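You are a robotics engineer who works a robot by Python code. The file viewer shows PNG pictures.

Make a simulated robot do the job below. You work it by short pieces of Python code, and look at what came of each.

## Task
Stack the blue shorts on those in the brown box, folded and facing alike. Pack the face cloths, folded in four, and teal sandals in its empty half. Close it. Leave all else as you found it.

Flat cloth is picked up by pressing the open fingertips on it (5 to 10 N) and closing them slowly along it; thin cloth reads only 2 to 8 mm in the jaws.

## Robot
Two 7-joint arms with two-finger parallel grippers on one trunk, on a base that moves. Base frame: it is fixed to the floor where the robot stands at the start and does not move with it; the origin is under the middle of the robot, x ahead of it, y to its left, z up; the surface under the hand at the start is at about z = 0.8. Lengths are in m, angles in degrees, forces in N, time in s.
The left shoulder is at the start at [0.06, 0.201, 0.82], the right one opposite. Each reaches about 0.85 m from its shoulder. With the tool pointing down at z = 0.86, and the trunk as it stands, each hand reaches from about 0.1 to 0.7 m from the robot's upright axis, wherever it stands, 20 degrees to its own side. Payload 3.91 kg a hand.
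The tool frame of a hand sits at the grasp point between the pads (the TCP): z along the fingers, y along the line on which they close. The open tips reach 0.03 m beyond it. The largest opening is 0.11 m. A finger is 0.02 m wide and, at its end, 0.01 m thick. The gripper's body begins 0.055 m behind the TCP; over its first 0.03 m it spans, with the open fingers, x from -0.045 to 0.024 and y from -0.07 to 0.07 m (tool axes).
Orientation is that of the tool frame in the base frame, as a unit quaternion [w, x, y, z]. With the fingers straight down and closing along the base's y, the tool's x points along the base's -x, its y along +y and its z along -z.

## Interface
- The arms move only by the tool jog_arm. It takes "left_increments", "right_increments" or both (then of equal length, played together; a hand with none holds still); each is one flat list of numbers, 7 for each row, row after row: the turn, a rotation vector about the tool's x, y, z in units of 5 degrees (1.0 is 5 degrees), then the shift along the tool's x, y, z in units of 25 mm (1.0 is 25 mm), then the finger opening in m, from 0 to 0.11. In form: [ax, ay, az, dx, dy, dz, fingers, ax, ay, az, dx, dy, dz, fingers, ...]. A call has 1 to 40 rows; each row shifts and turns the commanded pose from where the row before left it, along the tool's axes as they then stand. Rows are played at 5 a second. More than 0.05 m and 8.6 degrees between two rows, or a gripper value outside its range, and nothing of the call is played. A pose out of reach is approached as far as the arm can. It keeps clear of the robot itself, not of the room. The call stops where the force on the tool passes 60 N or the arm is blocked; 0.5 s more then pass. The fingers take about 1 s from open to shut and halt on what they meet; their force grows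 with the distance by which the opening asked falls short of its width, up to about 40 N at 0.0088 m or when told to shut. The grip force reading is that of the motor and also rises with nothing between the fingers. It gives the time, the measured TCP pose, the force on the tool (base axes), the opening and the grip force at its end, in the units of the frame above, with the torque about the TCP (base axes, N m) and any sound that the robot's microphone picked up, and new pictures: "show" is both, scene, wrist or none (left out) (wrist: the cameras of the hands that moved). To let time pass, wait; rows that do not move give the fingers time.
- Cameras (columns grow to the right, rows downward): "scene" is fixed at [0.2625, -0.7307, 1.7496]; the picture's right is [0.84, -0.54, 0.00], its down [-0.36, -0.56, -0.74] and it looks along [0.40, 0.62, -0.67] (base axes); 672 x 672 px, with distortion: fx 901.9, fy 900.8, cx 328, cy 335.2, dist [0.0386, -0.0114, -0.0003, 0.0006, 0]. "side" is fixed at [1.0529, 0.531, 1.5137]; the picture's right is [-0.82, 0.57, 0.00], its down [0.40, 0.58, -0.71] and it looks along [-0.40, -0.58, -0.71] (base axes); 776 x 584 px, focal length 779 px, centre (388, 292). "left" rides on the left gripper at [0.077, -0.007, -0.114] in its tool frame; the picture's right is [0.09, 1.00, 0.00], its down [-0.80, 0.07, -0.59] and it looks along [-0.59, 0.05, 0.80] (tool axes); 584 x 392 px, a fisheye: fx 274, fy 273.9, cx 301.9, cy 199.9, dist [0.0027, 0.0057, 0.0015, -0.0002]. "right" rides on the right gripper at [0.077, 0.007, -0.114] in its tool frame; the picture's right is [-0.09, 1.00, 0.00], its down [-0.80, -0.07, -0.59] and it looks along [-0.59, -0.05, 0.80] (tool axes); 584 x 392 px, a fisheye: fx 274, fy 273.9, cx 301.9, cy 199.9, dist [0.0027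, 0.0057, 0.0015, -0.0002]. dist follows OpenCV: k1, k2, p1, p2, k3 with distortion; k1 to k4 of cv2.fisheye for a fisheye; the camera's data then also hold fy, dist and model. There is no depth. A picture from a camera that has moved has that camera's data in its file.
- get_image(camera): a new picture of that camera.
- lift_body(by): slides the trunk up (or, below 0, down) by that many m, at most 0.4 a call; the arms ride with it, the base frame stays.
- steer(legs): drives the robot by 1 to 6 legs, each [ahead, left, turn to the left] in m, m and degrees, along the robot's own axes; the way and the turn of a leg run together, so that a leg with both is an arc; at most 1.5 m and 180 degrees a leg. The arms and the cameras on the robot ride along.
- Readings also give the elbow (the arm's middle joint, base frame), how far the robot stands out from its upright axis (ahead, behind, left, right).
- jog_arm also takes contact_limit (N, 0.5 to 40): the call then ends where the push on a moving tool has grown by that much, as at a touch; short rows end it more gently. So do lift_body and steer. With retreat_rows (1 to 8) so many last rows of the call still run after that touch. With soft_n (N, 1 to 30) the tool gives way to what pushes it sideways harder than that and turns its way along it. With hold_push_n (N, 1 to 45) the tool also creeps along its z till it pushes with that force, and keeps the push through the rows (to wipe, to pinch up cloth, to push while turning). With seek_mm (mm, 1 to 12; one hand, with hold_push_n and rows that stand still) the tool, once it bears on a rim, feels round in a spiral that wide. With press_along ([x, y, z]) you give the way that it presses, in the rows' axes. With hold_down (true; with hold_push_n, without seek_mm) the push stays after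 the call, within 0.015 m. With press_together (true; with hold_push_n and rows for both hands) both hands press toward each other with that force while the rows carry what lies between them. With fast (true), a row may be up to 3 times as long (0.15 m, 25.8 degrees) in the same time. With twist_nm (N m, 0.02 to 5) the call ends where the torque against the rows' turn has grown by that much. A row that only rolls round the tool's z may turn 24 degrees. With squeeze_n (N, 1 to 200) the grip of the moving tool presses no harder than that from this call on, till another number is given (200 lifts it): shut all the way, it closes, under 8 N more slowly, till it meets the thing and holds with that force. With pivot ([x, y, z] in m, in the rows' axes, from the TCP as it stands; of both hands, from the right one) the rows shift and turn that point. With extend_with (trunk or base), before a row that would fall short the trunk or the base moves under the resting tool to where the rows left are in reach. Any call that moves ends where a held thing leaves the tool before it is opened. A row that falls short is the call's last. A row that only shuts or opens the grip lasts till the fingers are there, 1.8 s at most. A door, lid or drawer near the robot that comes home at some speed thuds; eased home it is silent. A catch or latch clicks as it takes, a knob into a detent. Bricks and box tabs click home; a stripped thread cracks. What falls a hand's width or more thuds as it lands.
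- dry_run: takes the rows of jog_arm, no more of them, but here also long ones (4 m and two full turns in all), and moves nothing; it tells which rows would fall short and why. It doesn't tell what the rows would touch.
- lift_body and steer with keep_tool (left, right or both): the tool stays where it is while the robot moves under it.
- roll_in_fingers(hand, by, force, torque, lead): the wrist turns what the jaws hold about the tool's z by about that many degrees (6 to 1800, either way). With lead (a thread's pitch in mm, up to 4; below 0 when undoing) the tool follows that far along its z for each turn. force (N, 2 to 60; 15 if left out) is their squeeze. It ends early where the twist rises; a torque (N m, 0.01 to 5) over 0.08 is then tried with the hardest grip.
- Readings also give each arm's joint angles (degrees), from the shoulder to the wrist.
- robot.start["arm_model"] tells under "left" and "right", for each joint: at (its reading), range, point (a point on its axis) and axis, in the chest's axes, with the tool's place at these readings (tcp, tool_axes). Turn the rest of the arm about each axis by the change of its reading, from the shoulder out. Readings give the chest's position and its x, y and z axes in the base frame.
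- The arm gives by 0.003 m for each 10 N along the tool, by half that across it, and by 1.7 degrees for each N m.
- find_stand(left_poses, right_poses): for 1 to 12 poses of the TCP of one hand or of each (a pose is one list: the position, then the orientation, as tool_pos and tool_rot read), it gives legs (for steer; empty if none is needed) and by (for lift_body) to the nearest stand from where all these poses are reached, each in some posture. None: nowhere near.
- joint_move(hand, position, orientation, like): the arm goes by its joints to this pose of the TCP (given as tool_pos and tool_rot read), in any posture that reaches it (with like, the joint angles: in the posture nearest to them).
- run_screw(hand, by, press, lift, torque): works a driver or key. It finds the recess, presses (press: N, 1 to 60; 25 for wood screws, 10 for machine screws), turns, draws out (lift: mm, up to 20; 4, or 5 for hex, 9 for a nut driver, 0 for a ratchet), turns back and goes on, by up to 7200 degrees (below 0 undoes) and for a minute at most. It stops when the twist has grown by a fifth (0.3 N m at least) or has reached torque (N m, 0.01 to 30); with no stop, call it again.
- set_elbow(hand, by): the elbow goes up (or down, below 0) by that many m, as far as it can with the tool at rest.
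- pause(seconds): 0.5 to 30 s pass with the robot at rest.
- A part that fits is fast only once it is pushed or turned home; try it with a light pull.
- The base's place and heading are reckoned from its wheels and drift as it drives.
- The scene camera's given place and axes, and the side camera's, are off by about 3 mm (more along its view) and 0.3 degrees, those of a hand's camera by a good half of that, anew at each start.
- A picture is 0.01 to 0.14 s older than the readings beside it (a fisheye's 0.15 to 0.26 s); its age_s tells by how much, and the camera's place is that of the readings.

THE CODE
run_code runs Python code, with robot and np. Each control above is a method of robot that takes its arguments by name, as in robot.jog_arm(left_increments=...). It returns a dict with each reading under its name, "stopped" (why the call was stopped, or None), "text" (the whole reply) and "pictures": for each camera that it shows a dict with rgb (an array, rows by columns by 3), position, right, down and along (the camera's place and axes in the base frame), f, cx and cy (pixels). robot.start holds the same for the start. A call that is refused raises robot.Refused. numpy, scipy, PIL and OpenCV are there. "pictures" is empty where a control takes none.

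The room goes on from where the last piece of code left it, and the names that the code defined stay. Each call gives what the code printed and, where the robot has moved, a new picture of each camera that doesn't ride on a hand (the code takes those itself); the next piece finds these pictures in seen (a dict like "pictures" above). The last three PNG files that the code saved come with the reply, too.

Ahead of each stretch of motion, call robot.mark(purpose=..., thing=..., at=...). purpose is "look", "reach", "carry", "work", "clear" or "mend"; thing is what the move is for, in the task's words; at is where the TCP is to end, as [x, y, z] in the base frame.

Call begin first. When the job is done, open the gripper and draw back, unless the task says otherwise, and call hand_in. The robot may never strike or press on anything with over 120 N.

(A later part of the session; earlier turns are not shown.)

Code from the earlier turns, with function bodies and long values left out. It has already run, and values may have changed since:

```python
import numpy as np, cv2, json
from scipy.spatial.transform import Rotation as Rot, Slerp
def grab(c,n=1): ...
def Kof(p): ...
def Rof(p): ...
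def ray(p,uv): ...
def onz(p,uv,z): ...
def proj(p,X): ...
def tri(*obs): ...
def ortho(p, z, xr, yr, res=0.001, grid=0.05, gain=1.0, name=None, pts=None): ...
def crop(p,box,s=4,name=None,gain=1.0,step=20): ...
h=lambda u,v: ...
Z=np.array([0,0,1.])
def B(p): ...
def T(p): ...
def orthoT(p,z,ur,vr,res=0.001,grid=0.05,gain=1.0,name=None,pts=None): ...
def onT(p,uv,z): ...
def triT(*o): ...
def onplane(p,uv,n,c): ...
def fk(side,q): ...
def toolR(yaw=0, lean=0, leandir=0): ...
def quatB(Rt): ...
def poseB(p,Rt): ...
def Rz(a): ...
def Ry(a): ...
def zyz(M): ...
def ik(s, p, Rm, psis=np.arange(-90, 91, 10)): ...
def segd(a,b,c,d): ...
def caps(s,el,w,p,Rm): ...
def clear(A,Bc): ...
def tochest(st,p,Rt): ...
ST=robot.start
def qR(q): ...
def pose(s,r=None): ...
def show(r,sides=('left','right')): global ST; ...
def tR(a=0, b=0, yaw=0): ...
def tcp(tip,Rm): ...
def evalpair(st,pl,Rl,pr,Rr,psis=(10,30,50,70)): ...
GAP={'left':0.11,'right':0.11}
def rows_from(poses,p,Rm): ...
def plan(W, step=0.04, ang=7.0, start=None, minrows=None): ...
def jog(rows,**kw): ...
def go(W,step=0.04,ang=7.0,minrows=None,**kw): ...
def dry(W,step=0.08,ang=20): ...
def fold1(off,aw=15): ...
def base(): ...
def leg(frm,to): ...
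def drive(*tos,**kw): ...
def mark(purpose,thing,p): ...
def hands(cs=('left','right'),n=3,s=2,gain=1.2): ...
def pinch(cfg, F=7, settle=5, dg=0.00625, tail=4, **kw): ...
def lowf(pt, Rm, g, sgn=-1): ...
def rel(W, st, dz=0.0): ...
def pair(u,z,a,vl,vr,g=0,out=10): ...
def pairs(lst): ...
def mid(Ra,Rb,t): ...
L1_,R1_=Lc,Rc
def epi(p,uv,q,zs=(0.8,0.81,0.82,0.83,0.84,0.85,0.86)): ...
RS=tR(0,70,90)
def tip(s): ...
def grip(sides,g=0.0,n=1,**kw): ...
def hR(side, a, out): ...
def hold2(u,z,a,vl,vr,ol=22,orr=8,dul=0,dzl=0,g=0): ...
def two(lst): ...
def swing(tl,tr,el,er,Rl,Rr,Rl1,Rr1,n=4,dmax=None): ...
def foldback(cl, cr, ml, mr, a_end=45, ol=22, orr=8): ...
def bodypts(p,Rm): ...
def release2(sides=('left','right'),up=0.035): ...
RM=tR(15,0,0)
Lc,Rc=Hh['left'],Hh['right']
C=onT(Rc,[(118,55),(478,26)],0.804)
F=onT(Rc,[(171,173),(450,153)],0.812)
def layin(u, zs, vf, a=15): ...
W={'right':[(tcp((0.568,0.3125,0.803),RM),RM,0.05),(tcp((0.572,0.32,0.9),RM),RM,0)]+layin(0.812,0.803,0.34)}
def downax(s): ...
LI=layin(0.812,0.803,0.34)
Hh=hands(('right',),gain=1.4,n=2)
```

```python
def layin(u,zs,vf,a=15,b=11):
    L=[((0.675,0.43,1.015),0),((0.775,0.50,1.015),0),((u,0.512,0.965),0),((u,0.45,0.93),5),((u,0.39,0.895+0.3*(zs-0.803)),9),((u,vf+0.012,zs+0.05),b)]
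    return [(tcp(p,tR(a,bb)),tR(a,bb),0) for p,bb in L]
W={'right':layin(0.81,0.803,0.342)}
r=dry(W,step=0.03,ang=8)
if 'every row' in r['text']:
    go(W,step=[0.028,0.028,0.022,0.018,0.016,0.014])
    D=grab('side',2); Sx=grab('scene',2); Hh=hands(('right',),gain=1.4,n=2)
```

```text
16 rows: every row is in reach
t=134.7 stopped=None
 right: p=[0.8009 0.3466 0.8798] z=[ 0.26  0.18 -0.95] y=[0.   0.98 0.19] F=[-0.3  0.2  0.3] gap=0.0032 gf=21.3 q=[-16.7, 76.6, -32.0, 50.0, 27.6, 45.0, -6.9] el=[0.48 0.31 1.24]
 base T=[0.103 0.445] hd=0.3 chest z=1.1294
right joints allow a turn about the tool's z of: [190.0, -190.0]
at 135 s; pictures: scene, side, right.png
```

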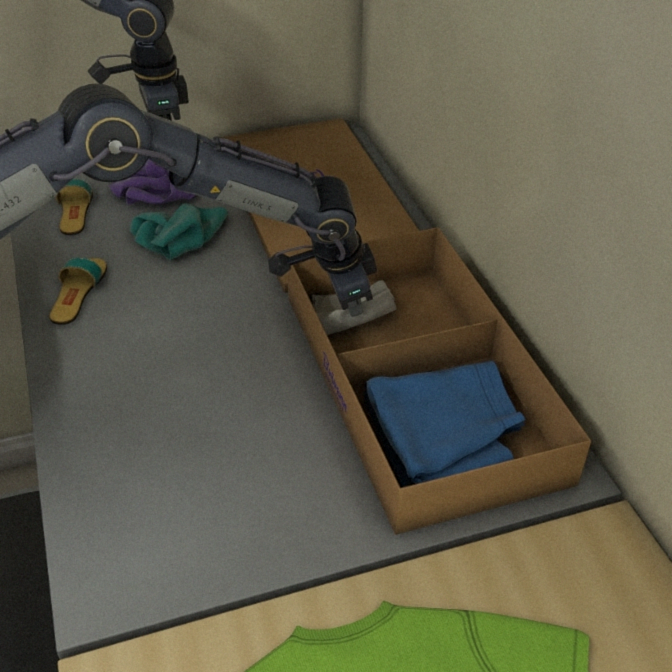

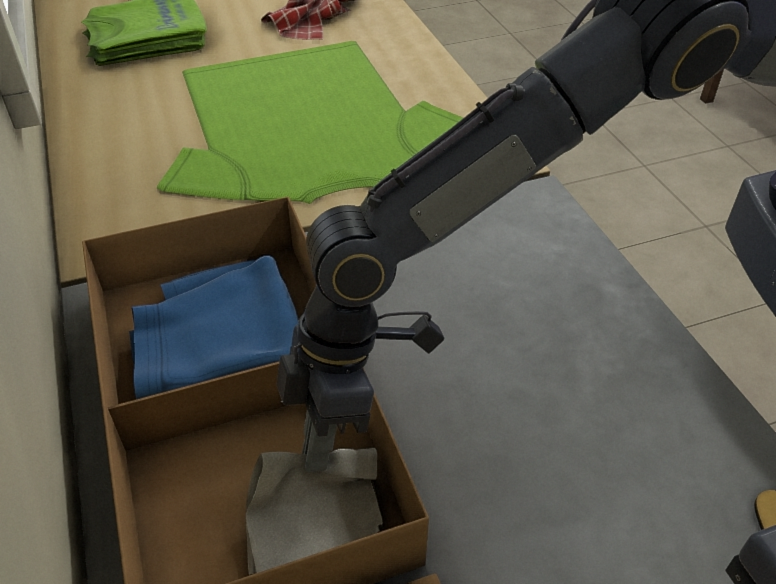

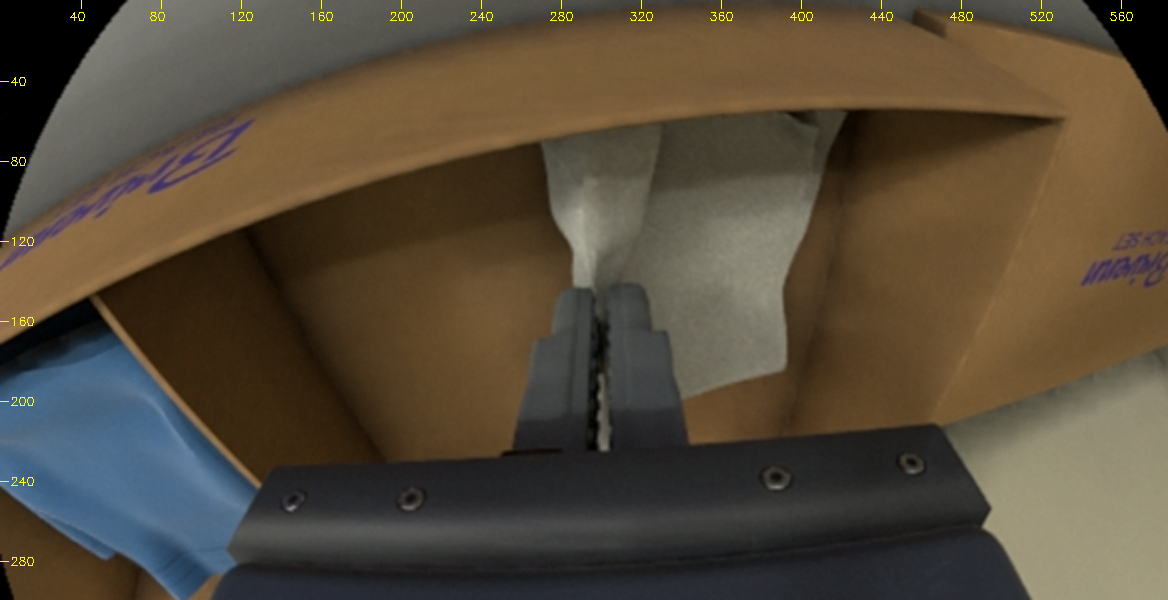

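```python
Re=tR(15,11)
go({'right':[(tcp((0.81,0.342,0.835),Re),Re,0),(tcp((0.81,0.334,0.819),Re),Re,0)]},step=0.01)
D=grab('side',6); Sx=grab('scene',6); Hh=hands(('right',),gain=1.6,n=4)
crop(D,(210,390,440,584),s=5,name='a.png',gain=2.4); crop(Sx,(290,260,420,360),s=8,name='b.png',gain=2.2);
```

```text
t=136.4 stopped=None
 right: p=[0.8024 0.3297 0.8484] z=[ 0.25  0.19 -0.95] y=[0.   0.98 0.2 ] F=[-0.9 -0.2  0. ] gap=0.0032 gf=20.5 q=[-13.1, 79.1, -30.3, 48.6, 28.0, 42.9, -9.6] el=[0.49 0.29 1.22]
 base T=[0.103 0.445] hd=0.3 chest z=1.1294
right joints allow a turn about the tool's z of: [190.0, -190.0]
at 136 s; pictures: scene, side, right.png, a.png, b.png
```

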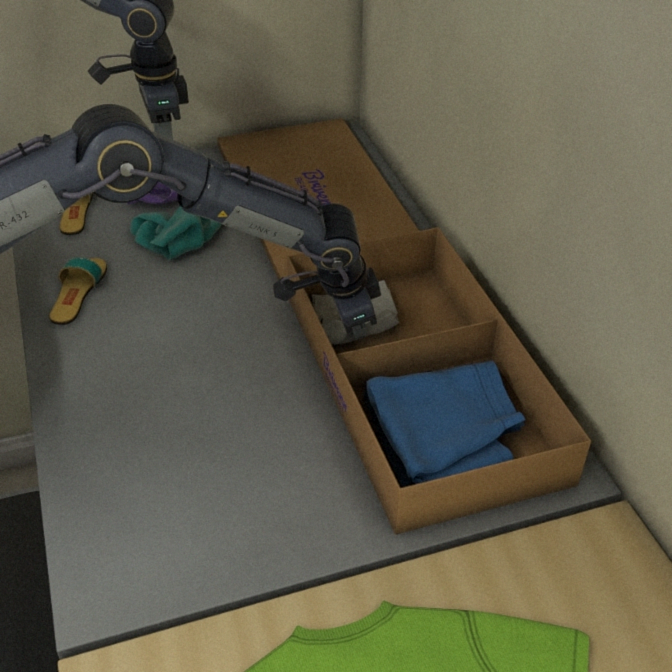

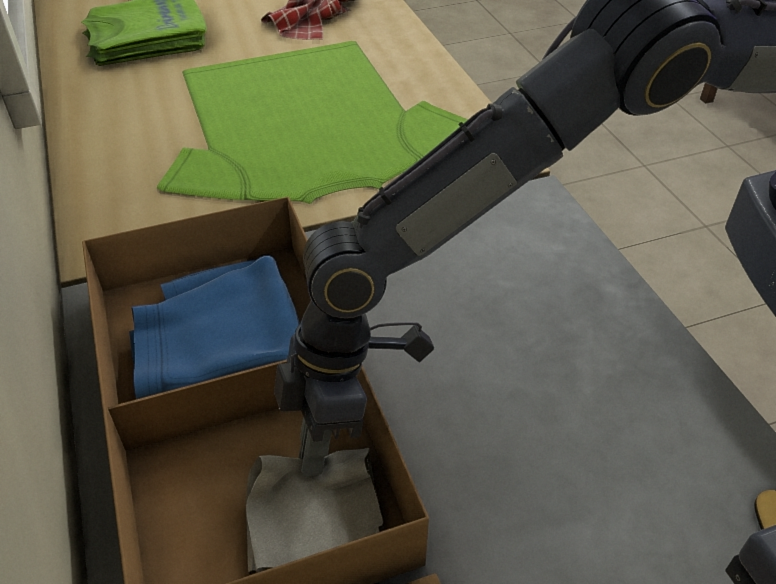

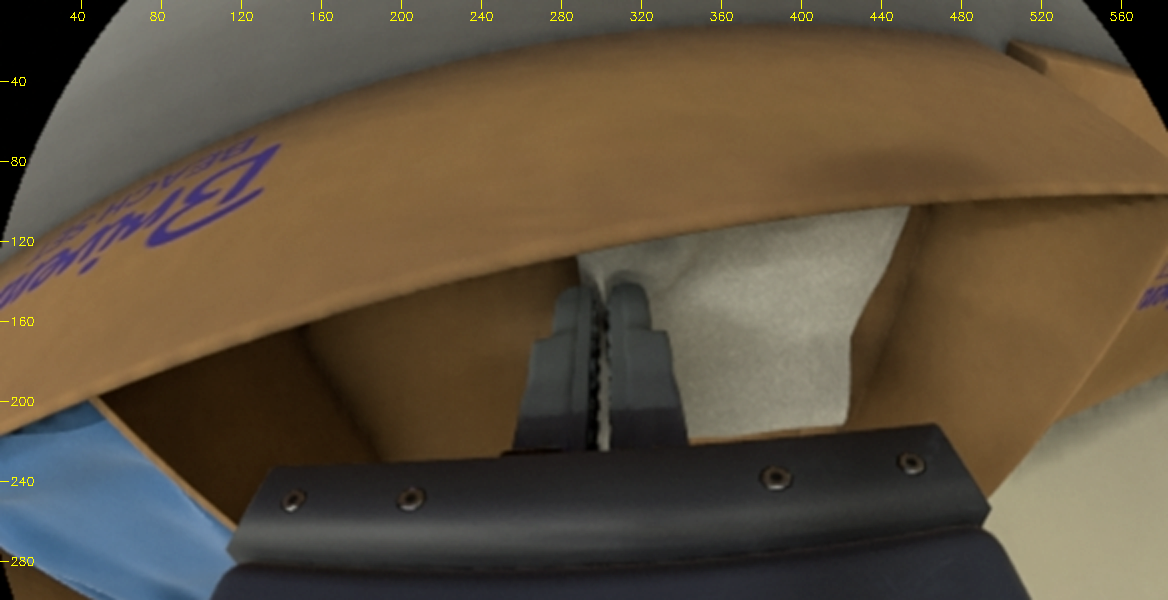

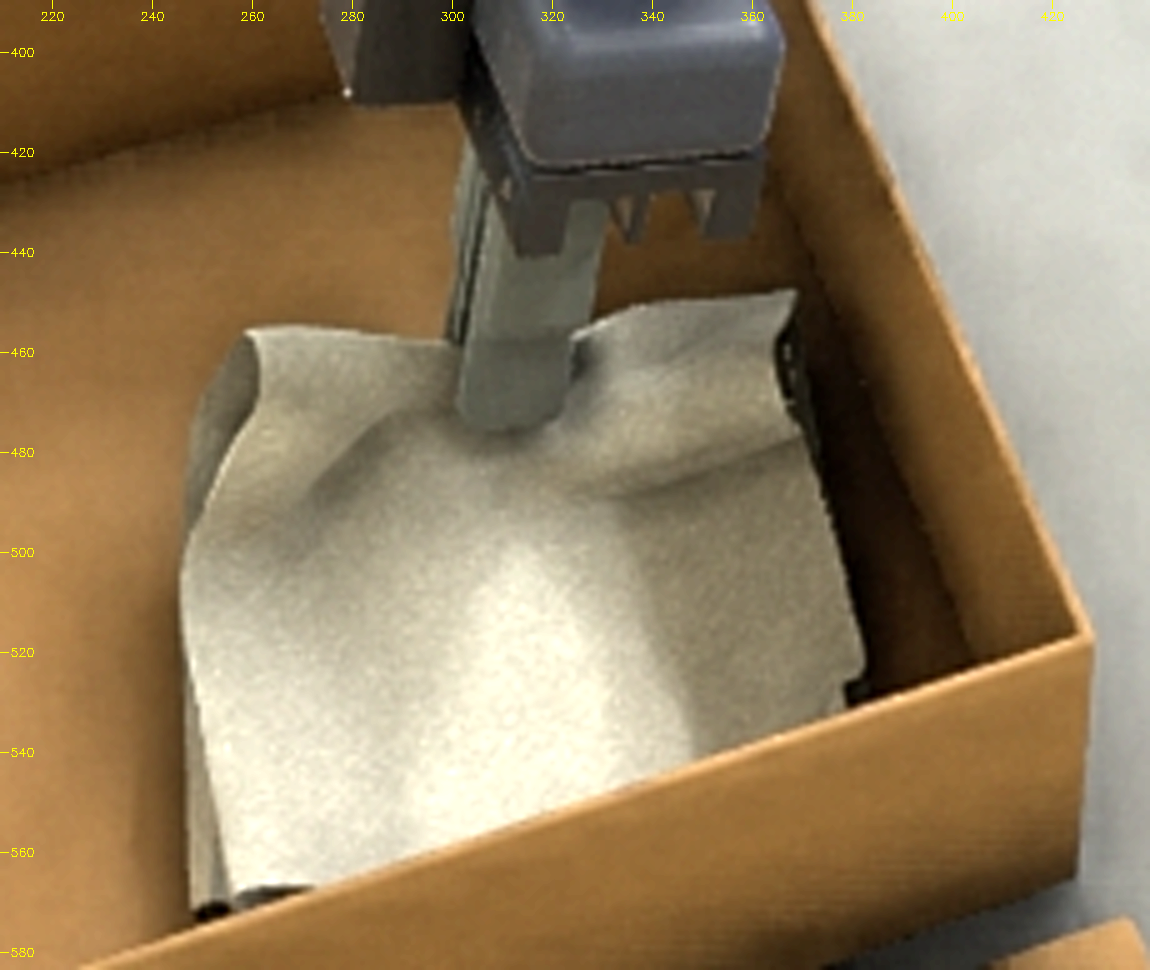

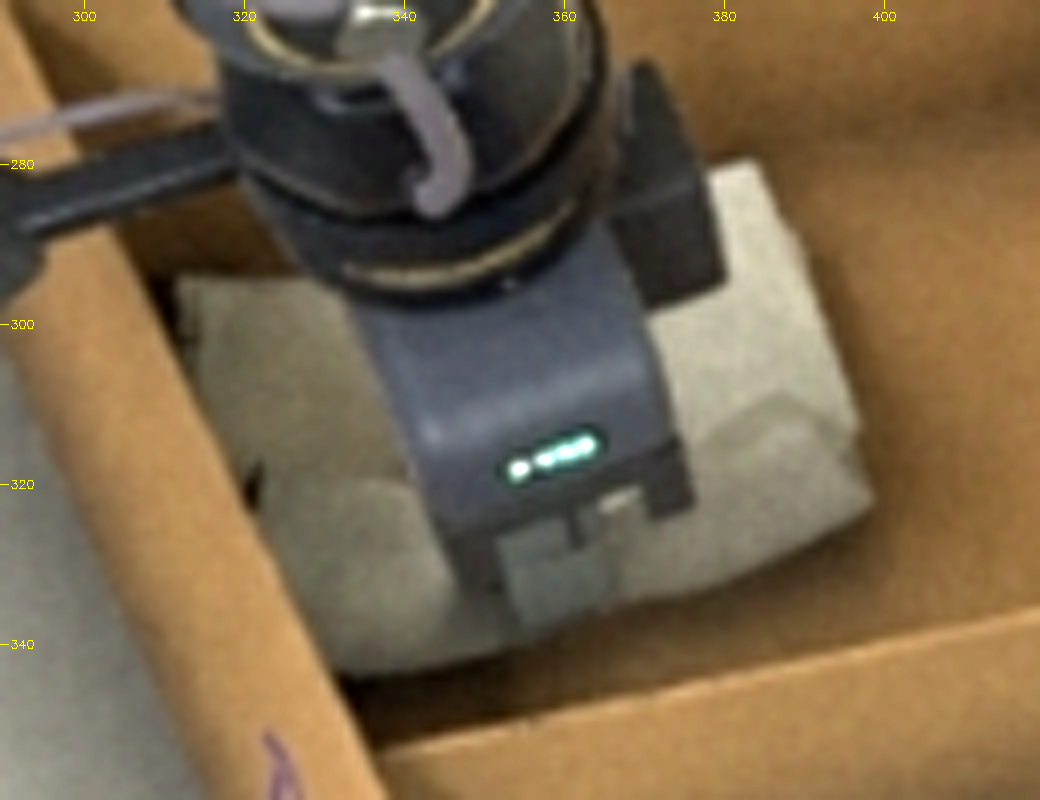

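```python
def letgo_box(u,vf,z):
    GAP['right']=0.004; Rv=tR(15,6)
    return [(tcp((u,vf-0.008,z+0.002),Re),Re,0.022),(tcp((u,vf-0.018,z+0.002),Rv),Rv,0.038),(tcp((u,vf-0.038,z+0.002),Rv),Rv,0.04),(tcp((u-0.002,vf-0.045,z+0.04),Rv),Rv,0.04),(tcp((u-0.01,vf-0.045,0.915),Rv),Rv,0.045)]
W={'right':letgo_box(0.81,0.334,0.819)}
print([round(bodypts(*w[:2])[:8,2].min(),3) for w in W['right']])
mark('clear','white face cloth',W['right'][-1][0])
go(W,step=[0.005,0.005,0.008,0.018,0.025],ang=4)
D=grab('side',6); Sx=grab('scene',6); Hh=hands(('right',),gain=1.6,n=4)
crop(D,(210,390,440,584),s=5,name='a.png',gain=2.4); crop(Sx,(290,260,420,360),s=8,name='b.png',gain=2.2);
```

```text
[np.float64(0.882), np.float64(0.889), np.float64(0.889), np.float64(0.927), np.float64(0.983)]
t=139.1 stopped=None
 right: p=[0.7915 0.2856 0.9438] z=[ 0.27  0.1  -0.96] y=[0.   0.99 0.1 ] F=[-0.1 -0.  -0.2] gap=0.0446 gf=0.1 q=[-18.0, 67.0, -36.3, 56.7, 24.3, 47.9, -9.9] el=[0.46 0.29 1.29]
 base T=[0.103 0.445] hd=0.3 chest z=1.129
right joints allow a turn about the tool's z of: [200.0, -190.0]
at 139 s; pictures: scene, side, right.png, a.png, b.png
```

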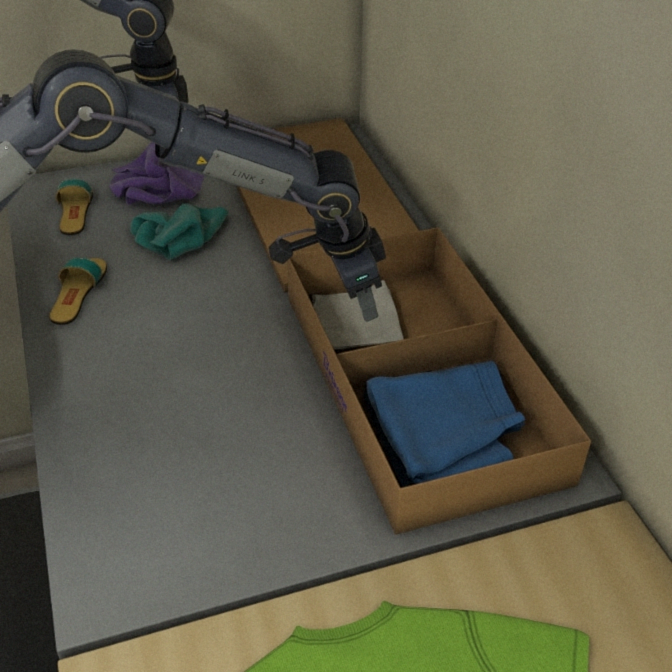

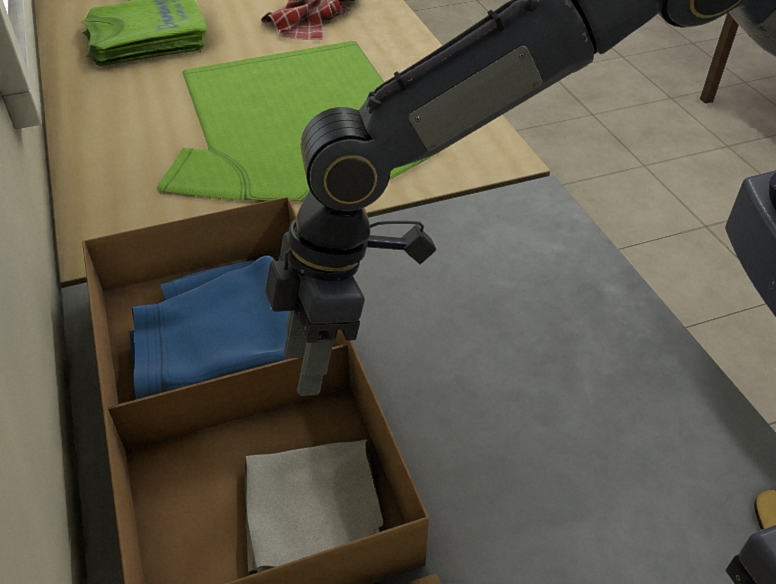

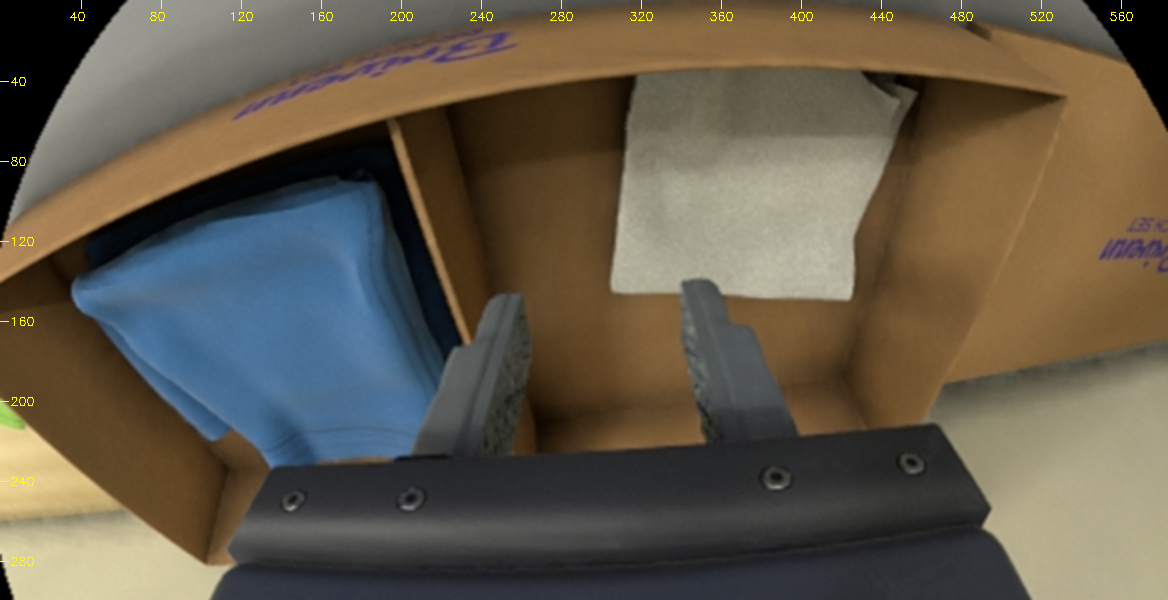

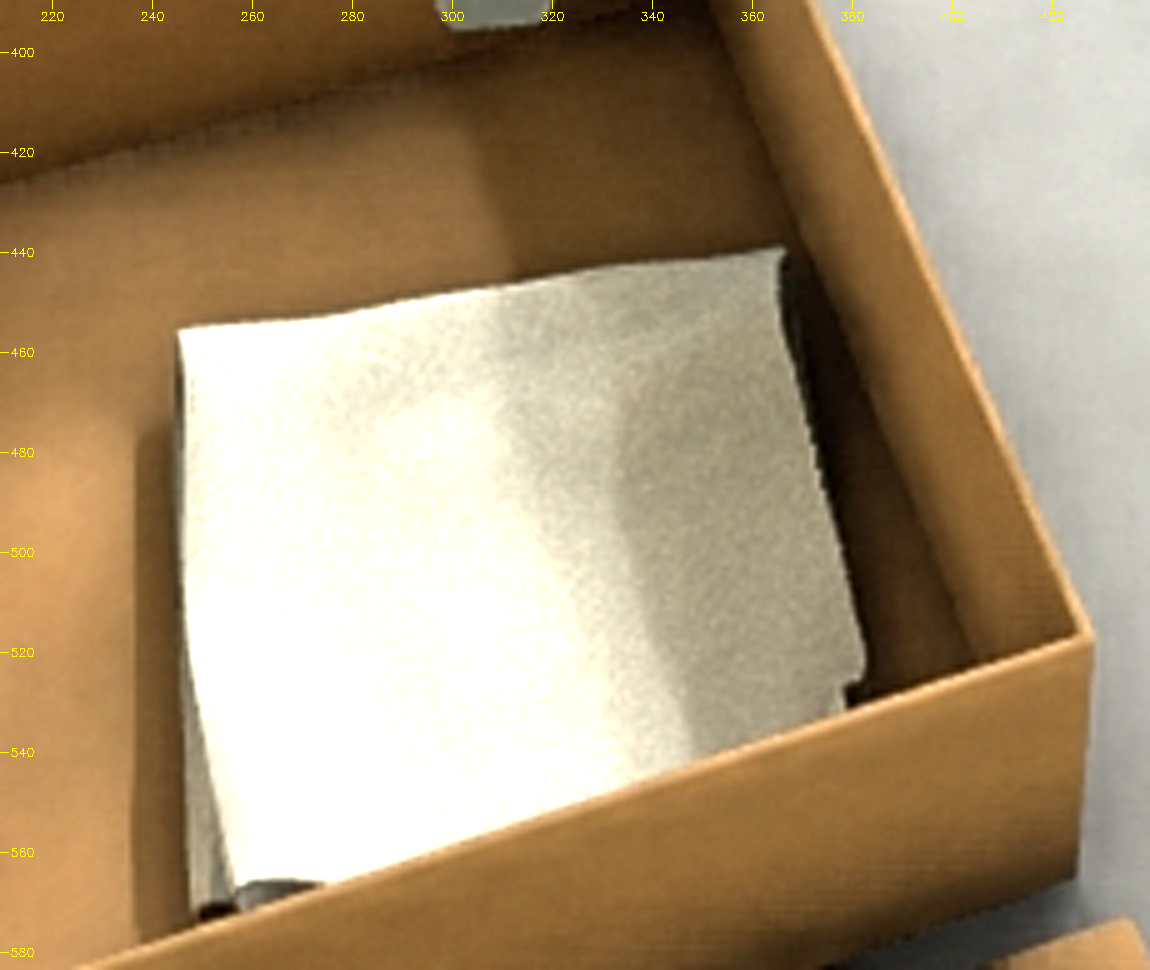

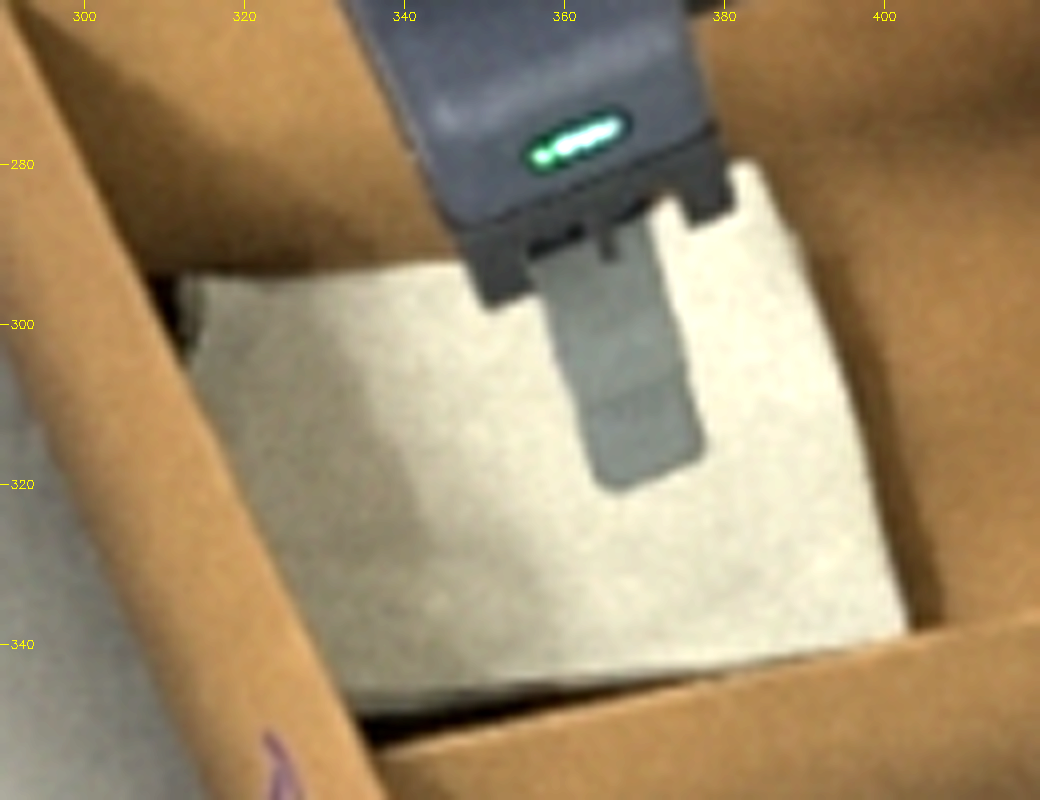

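```python
Rc=Hh['right']; print('white',onT(Rc,[(305,146),(425,149),(318,38),(458,46)],0.812).tolist(),'rim NL',onT(Rc,(532,48),0.889),'rim FL',onT(Rc,(463,212),0.889),'div',onT(Rc,(197,60),0.875))
L2_=grab('left',20); Sx=grab('scene',20)
crop(L2_,(228,18,372,182),s=7,name='a.png',gain=2.3,step=10)
crop(Sx,(122,195,236,266),s=10,name='b.png',gain=2.2,step=10)
crop(L1_,(300,10,444,174),s=7,name='c.png',gain=2.3,step=10);
```

```text
white [[0.8769, 0.2987, 0.812], [0.9045, 0.4458, 0.812], [0.7612, 0.3185, 0.812], [0.7699, 0.455, 0.812]] rim NL [0.7351 0.4664 0.889 ] rim FL [0.9401 0.4754 0.889 ] div [0.7407 0.2364 0.875 ]
at 139 s; pictures: a.png, b.png, c.png
```

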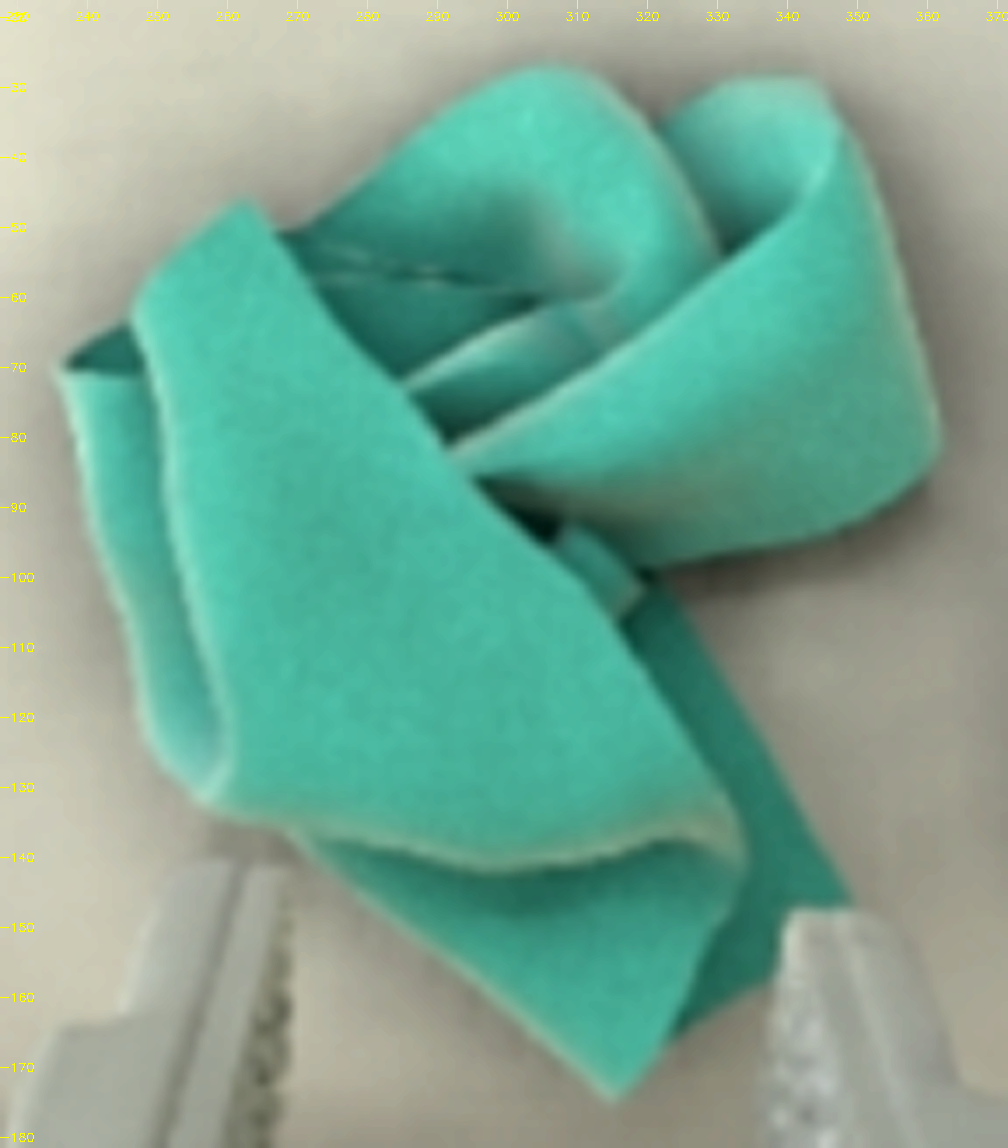

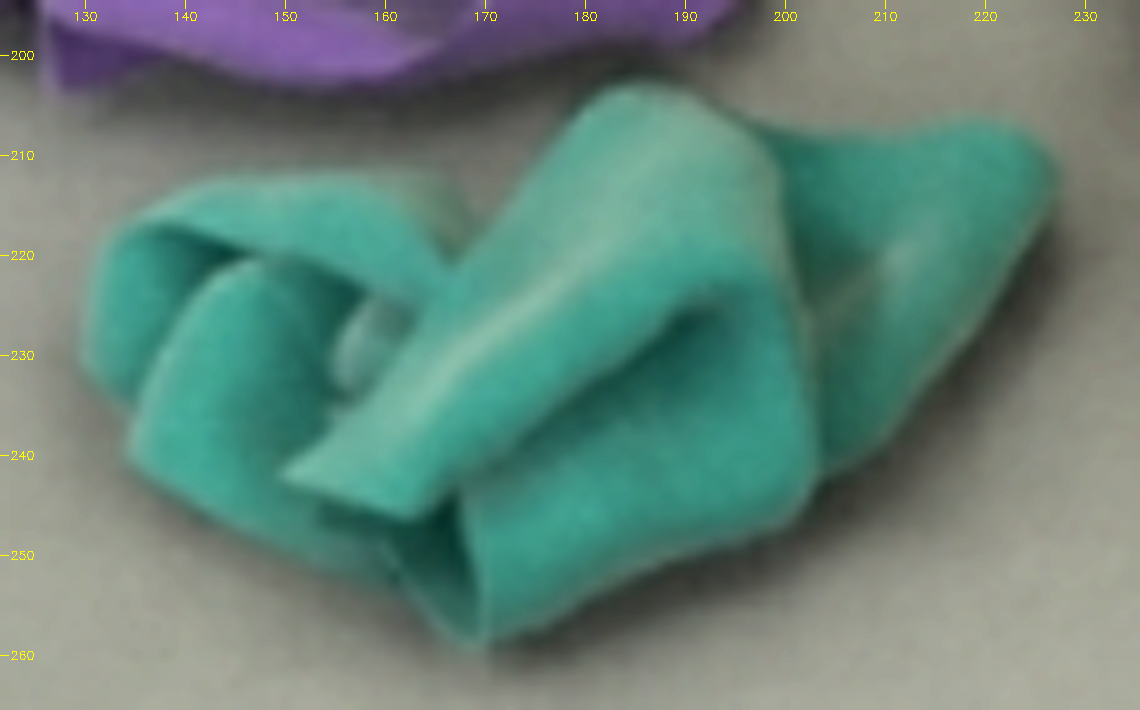

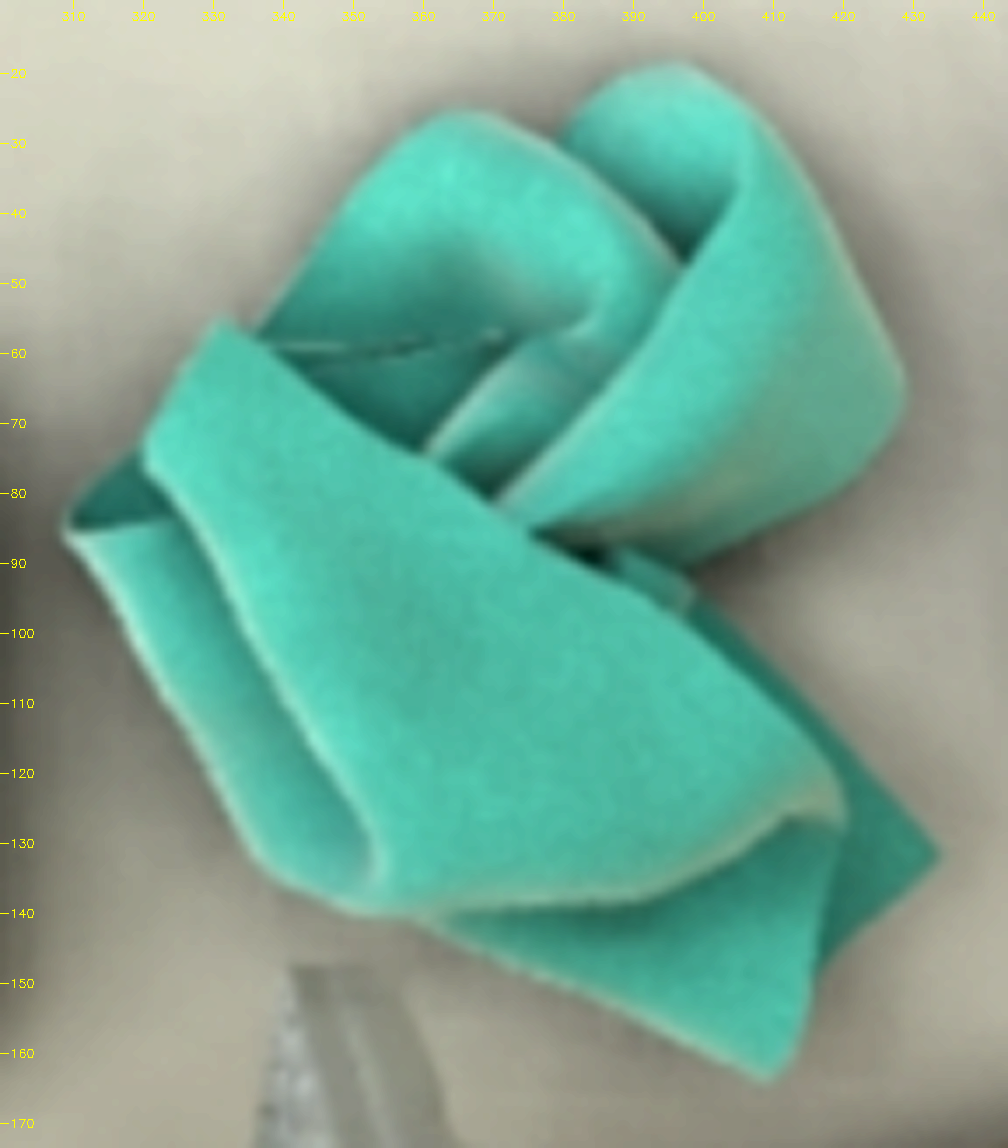

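```python
def t3(n,a,b,s=None):
    print(n,triT((L2_,a),(L1_,b)), triT((L2_,a),(L1_,b),(Sx,s)) if s else '')
t3('T1',(262.5,46),(331,55),(149.5,242))
t3('wrap',(246.5,62),(320,75),(163,246))
t3('lower fold',(236,70.5),(308.5,85),(169,259))
t3('crest L',(333,138),(420,124),(186,203))
t3('crest R',(258,132),(352,138),(200,222))
t3('far tip',(315,174),(409,163),(226,211))
t3('near loop1',(305,27),(365,25),(135,240))
t3('small',(319,102),(398,95))
print('T2',onT(L1_,(433.5,131),0.802),proj(L2_,onz(L1_,(433.5,131),0.802)))
orthoT(L2_,0.83,(0.48,0.73),(0.6,0.82),res=0.0003,name='o1.png',gain=2.2,grid=0.02);
crop(Hh['right'],(480,0,584,120),s=6,name='a.png',gain=2.0);
```

```text
T1 (array([0.5346, 0.6555, 0.8394]), [0.0019, 0.0019]) (array([0.5382, 0.6551, 0.8312]), [0.0017, 0.0045, 0.0054])
wrap (array([0.5517, 0.6404, 0.8394]), [0.0015, 0.0015]) (array([0.557 , 0.6395, 0.8284]), [0.0027, 0.0048, 0.0069])
lower fold (array([0.5633, 0.6262, 0.8218]), [0.0019, 0.0019]) (array([0.5667, 0.6247, 0.8106]), [0.0016, 0.0032, 0.0024])
crest L (array([0.6216, 0.7337, 0.851 ]), [0.002, 0.002]) (array([0.625 , 0.7355, 0.8438]), [0.002, 0.0022, 0.0002])
crest R (array([0.6188, 0.657 , 0.8584]), [0.0019, 0.0019]) (array([0.6273, 0.6571, 0.8486]), [0.0031, 0.0055, 0.0078])
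far tip (array([0.6731, 0.721 , 0.8413]), [0.0015, 0.0015]) (array([0.6912, 0.7268, 0.8154]), [0.0034, 0.0038, 0.0039])
near loop1 (array([0.5124, 0.6944, 0.8379]), [0.0025, 0.0025]) (array([0.5162, 0.6967, 0.8128]), [0.003, 0.0061, 0.0066])
small (array([0.5883, 0.7155, 0.84  ]), [0.0013, 0.0013]) 
T2 [0.6558 0.7708 0.802 ] [[354.5851 148.9462]]
at 139 s; pictures: o1.png, a.png
```

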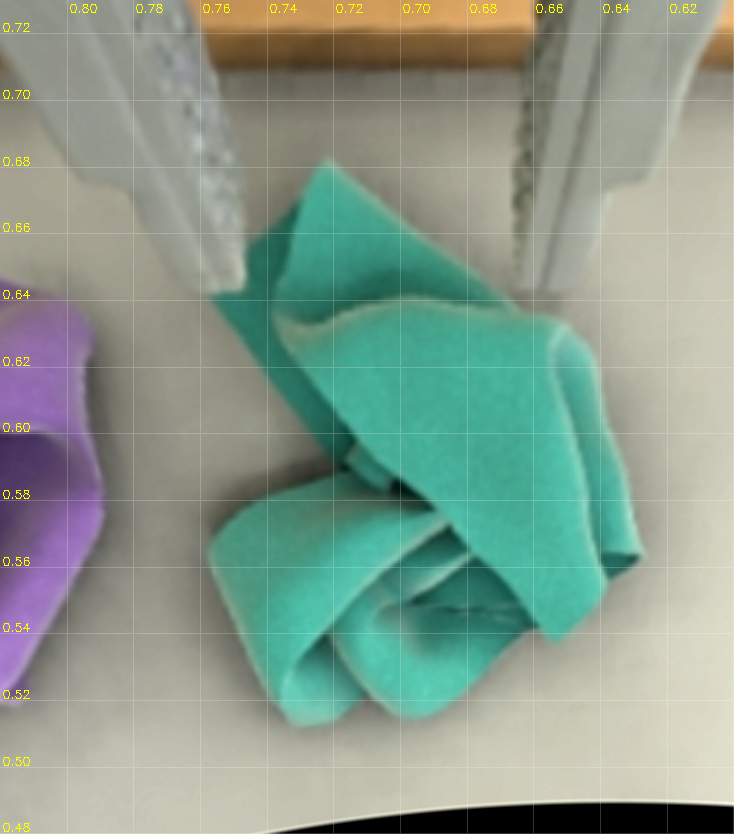

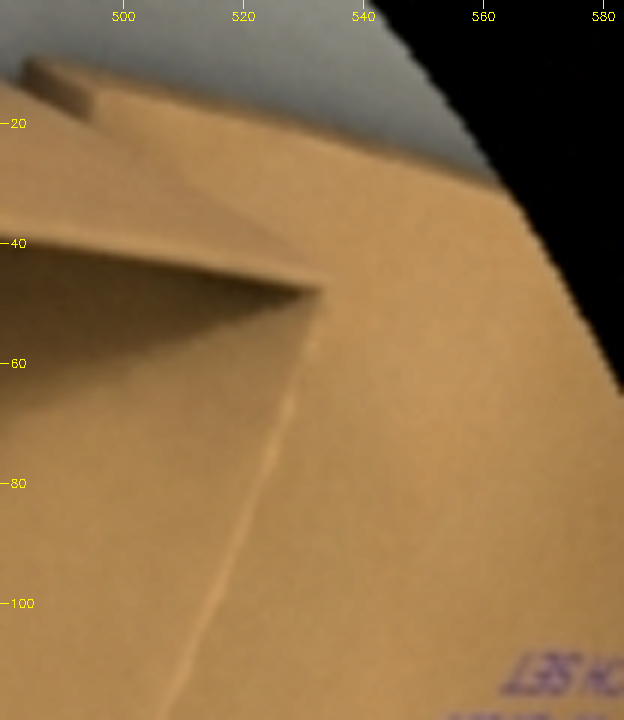

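```python
def Zr(a): return Rot.from_euler('z',a,degrees=True).as_matrix()
RT1=Zr(-25)@hR('left',48,0)
T1=np.array((0.537,0.656,0.833))
fin=T1+np.array((0.018,0.0,0.001))
pl,Rl=pose('left'); pr,Rr=pose('right')
pre=tcp(fin-RT1[:,2]*0.055,RT1)
W={'left':[((0.52,0.70,0.96),mid(Rl,RT1,0.6),0.04),(pre,RT1,0.038)],
   'right':[((0.68,0.25,0.99),mid(Rr,RS,0.45),0.05),(tcp((0.55,0.22,0.99),RS),RS,0.05)]}
print(bodypts(tcp(fin,RT1),RT1).round(3))
r=dry(W,step=0.04,ang=8)
if 'every row' in r['text']:
    mark('reach','teal face cloth',tcp(fin,RT1))
    go(W,ang=8); Hh=hands(gain=1.8,n=8)
```

```text
[[0.559 0.704 0.943]
 [0.539 0.713 0.963]
 [0.474 0.743 0.839]
 [0.454 0.753 0.859]
 [0.53  0.641 0.943]
 [0.51  0.651 0.963]
 [0.445 0.681 0.839]
 [0.425 0.69  0.859]
 [0.43  0.609 0.945]
 [0.406 0.621 0.915]]
13 rows: every row is in reach
t=142.3 stopped=stopped in row 13 (left hand): the arm was blocked; the commanded pose is now the measured one
 left: p=[0.4985 0.6832 0.8934] z=[ 0.67 -0.31 -0.67] y=[-0.61  0.29 -0.74] F=[-0.2  1.5  1. ] gap=0.0394 gf=0.0 q=[62.3, 47.3, 32.3, 136.5, -17.2, -29.0, 28.6] el=[0.28 0.93 1.27]
 right: p=[0.5535 0.191  1.0001] z=[ 0.02  0.94 -0.35] y=[-1.    0.02  0.  ] F=[-0.6  0.  -0.5] gap=0.0505 gf=0.0 q=[45.1, 45.1, 18.3, 89.7, 30.6, 75.6, -133.8] el=[0.33 0.   1.3 ]
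 base T=[0.103 0.445] hd=0.3 chest z=1.1299
left joints allow a turn about the tool's z of: [320.0, -260.0] |right joints allow a turn about the tool's z of: [330.0, -110.0] |the left forearm leant on something, up to 18 N |stops so far: 1 |stopped in row 13 (left hand): the arm was blocked; the commanded pose is now the measured one
at 142 s; pictures: scene, side, left.png, right.png
```

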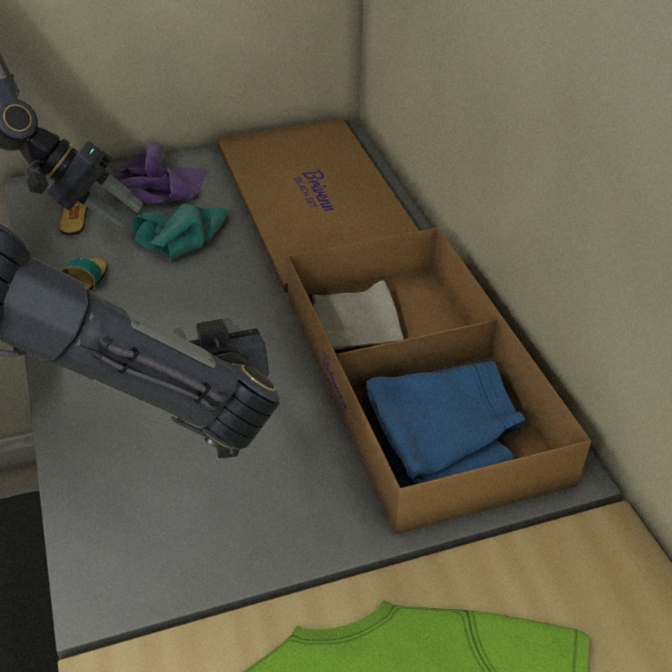

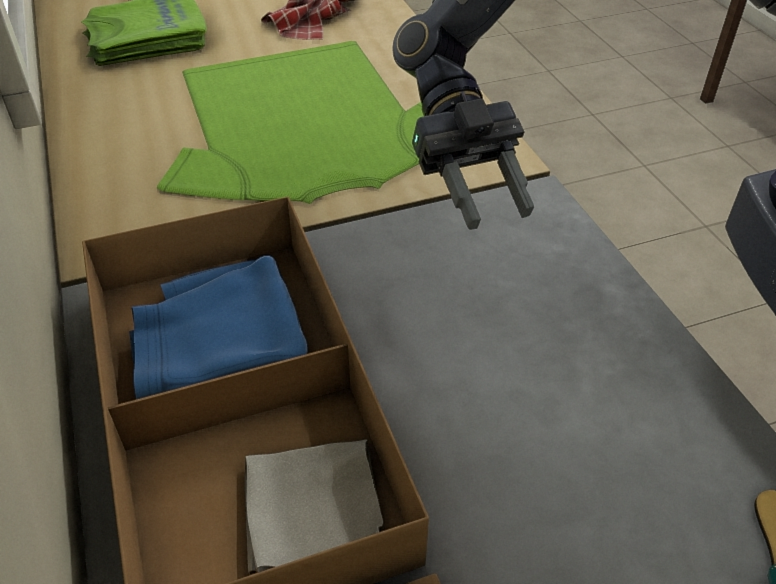

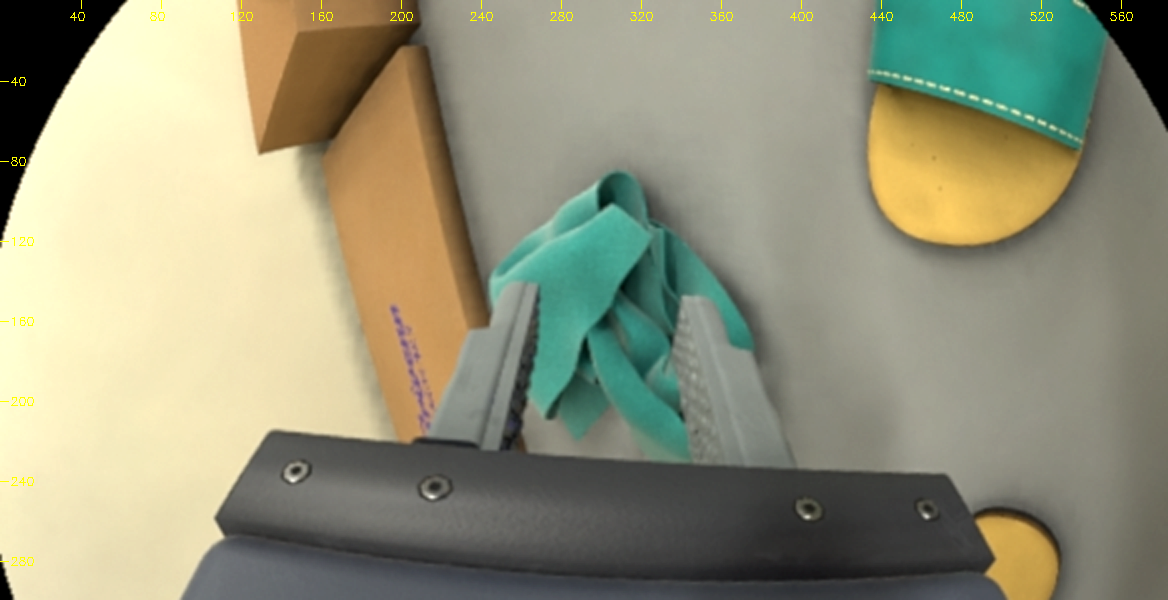

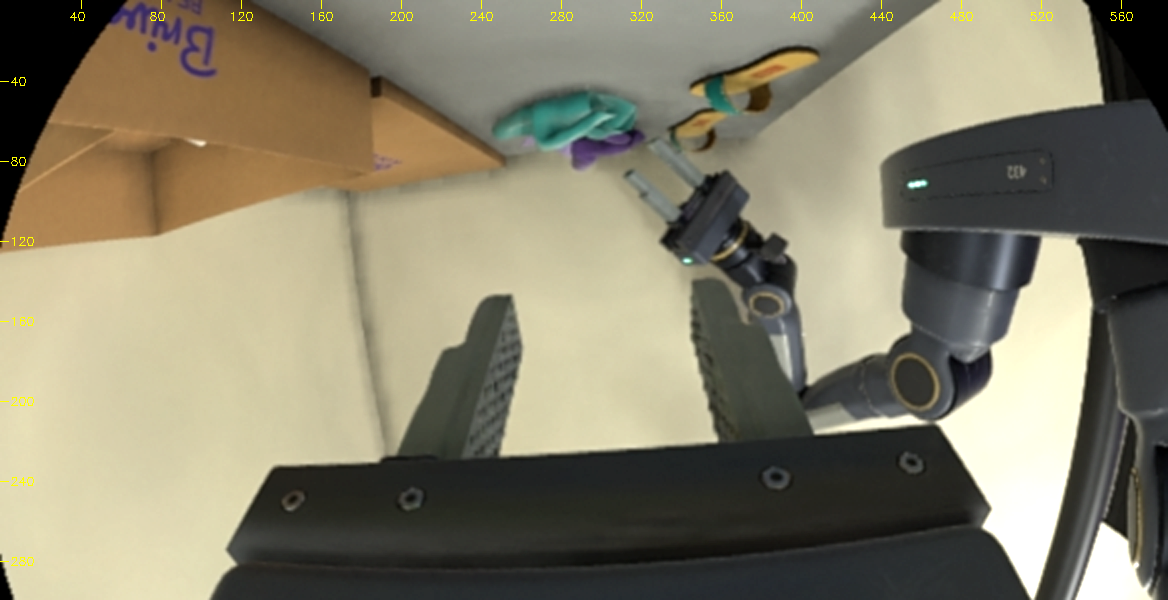

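```python
b=base(); st=(b[0],b[1],b[2],ST['chest position'][2]-0.82)
pc,Rc_=tochest(st,*pose('left'))
print([(r[0],(r[3]+np.array([b[0],b[1],0.82+st[3]])).round(2).tolist()) for r in ik('left',pc,Rc_,[0,20,40,60])][:8])
mark('mend','left elbow off the wall',pose('left')[0])
show(robot.set_elbow(hand='left',by=0.07),('left',))
if T(ST['left_elbow'])[1]<0.9:
    drive((0.10,0.36,0.0),keep_tool='both')
    Hh=hands(gain=1.8,n=8)
```

```text
[(0, [0.4, 0.76, 1.34]), (20, [0.35, 0.85, 1.32]), (40, [0.29, 0.92, 1.28])]
t=144.0 stopped=None
 left: p=[0.4985 0.6838 0.8937] z=[ 0.67 -0.32 -0.67] y=[-0.61  0.29 -0.74] F=[-0.1  1.3  0.5] gap=0.0394 gf=0.0 q=[22.8, 41.8, -11.4, 136.5, -44.2, -45.6, 72.5] el=[0.37 0.82 1.34]
 base T=[0.103 0.445] hd=0.3 chest z=1.1299
the left forearm leant on something, up to 5 N |stops so far: 1
t=146.3 stopped=None
 left: p=[0.4988 0.6838 0.8932] z=[ 0.67 -0.31 -0.67] y=[-0.61  0.29 -0.74] F=[-0.3  1.6  0.7] gap=0.0394 gf=0.1 q=[35.0, 37.4, -13.6, 127.2, -70.2, -41.6, 89.1] el=[0.33 0.76 1.34]
 right: p=[0.5536 0.1919 1.0012] z=[ 0.02  0.94 -0.35] y=[-1.    0.02  0.  ] F=[ 0.  -0.5 -0.2] gap=0.0505 gf=0.0 q=[38.9, 45.4, 22.0, 98.6, 34.9, 62.3, -133.0] el=[ 0.34 -0.07  1.3 ]
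 base T=[0.102 0.364] hd=-0.4 chest z=1.1303
stops so far: 1
at 146 s; pictures: scene, side, left.png, right.png
```

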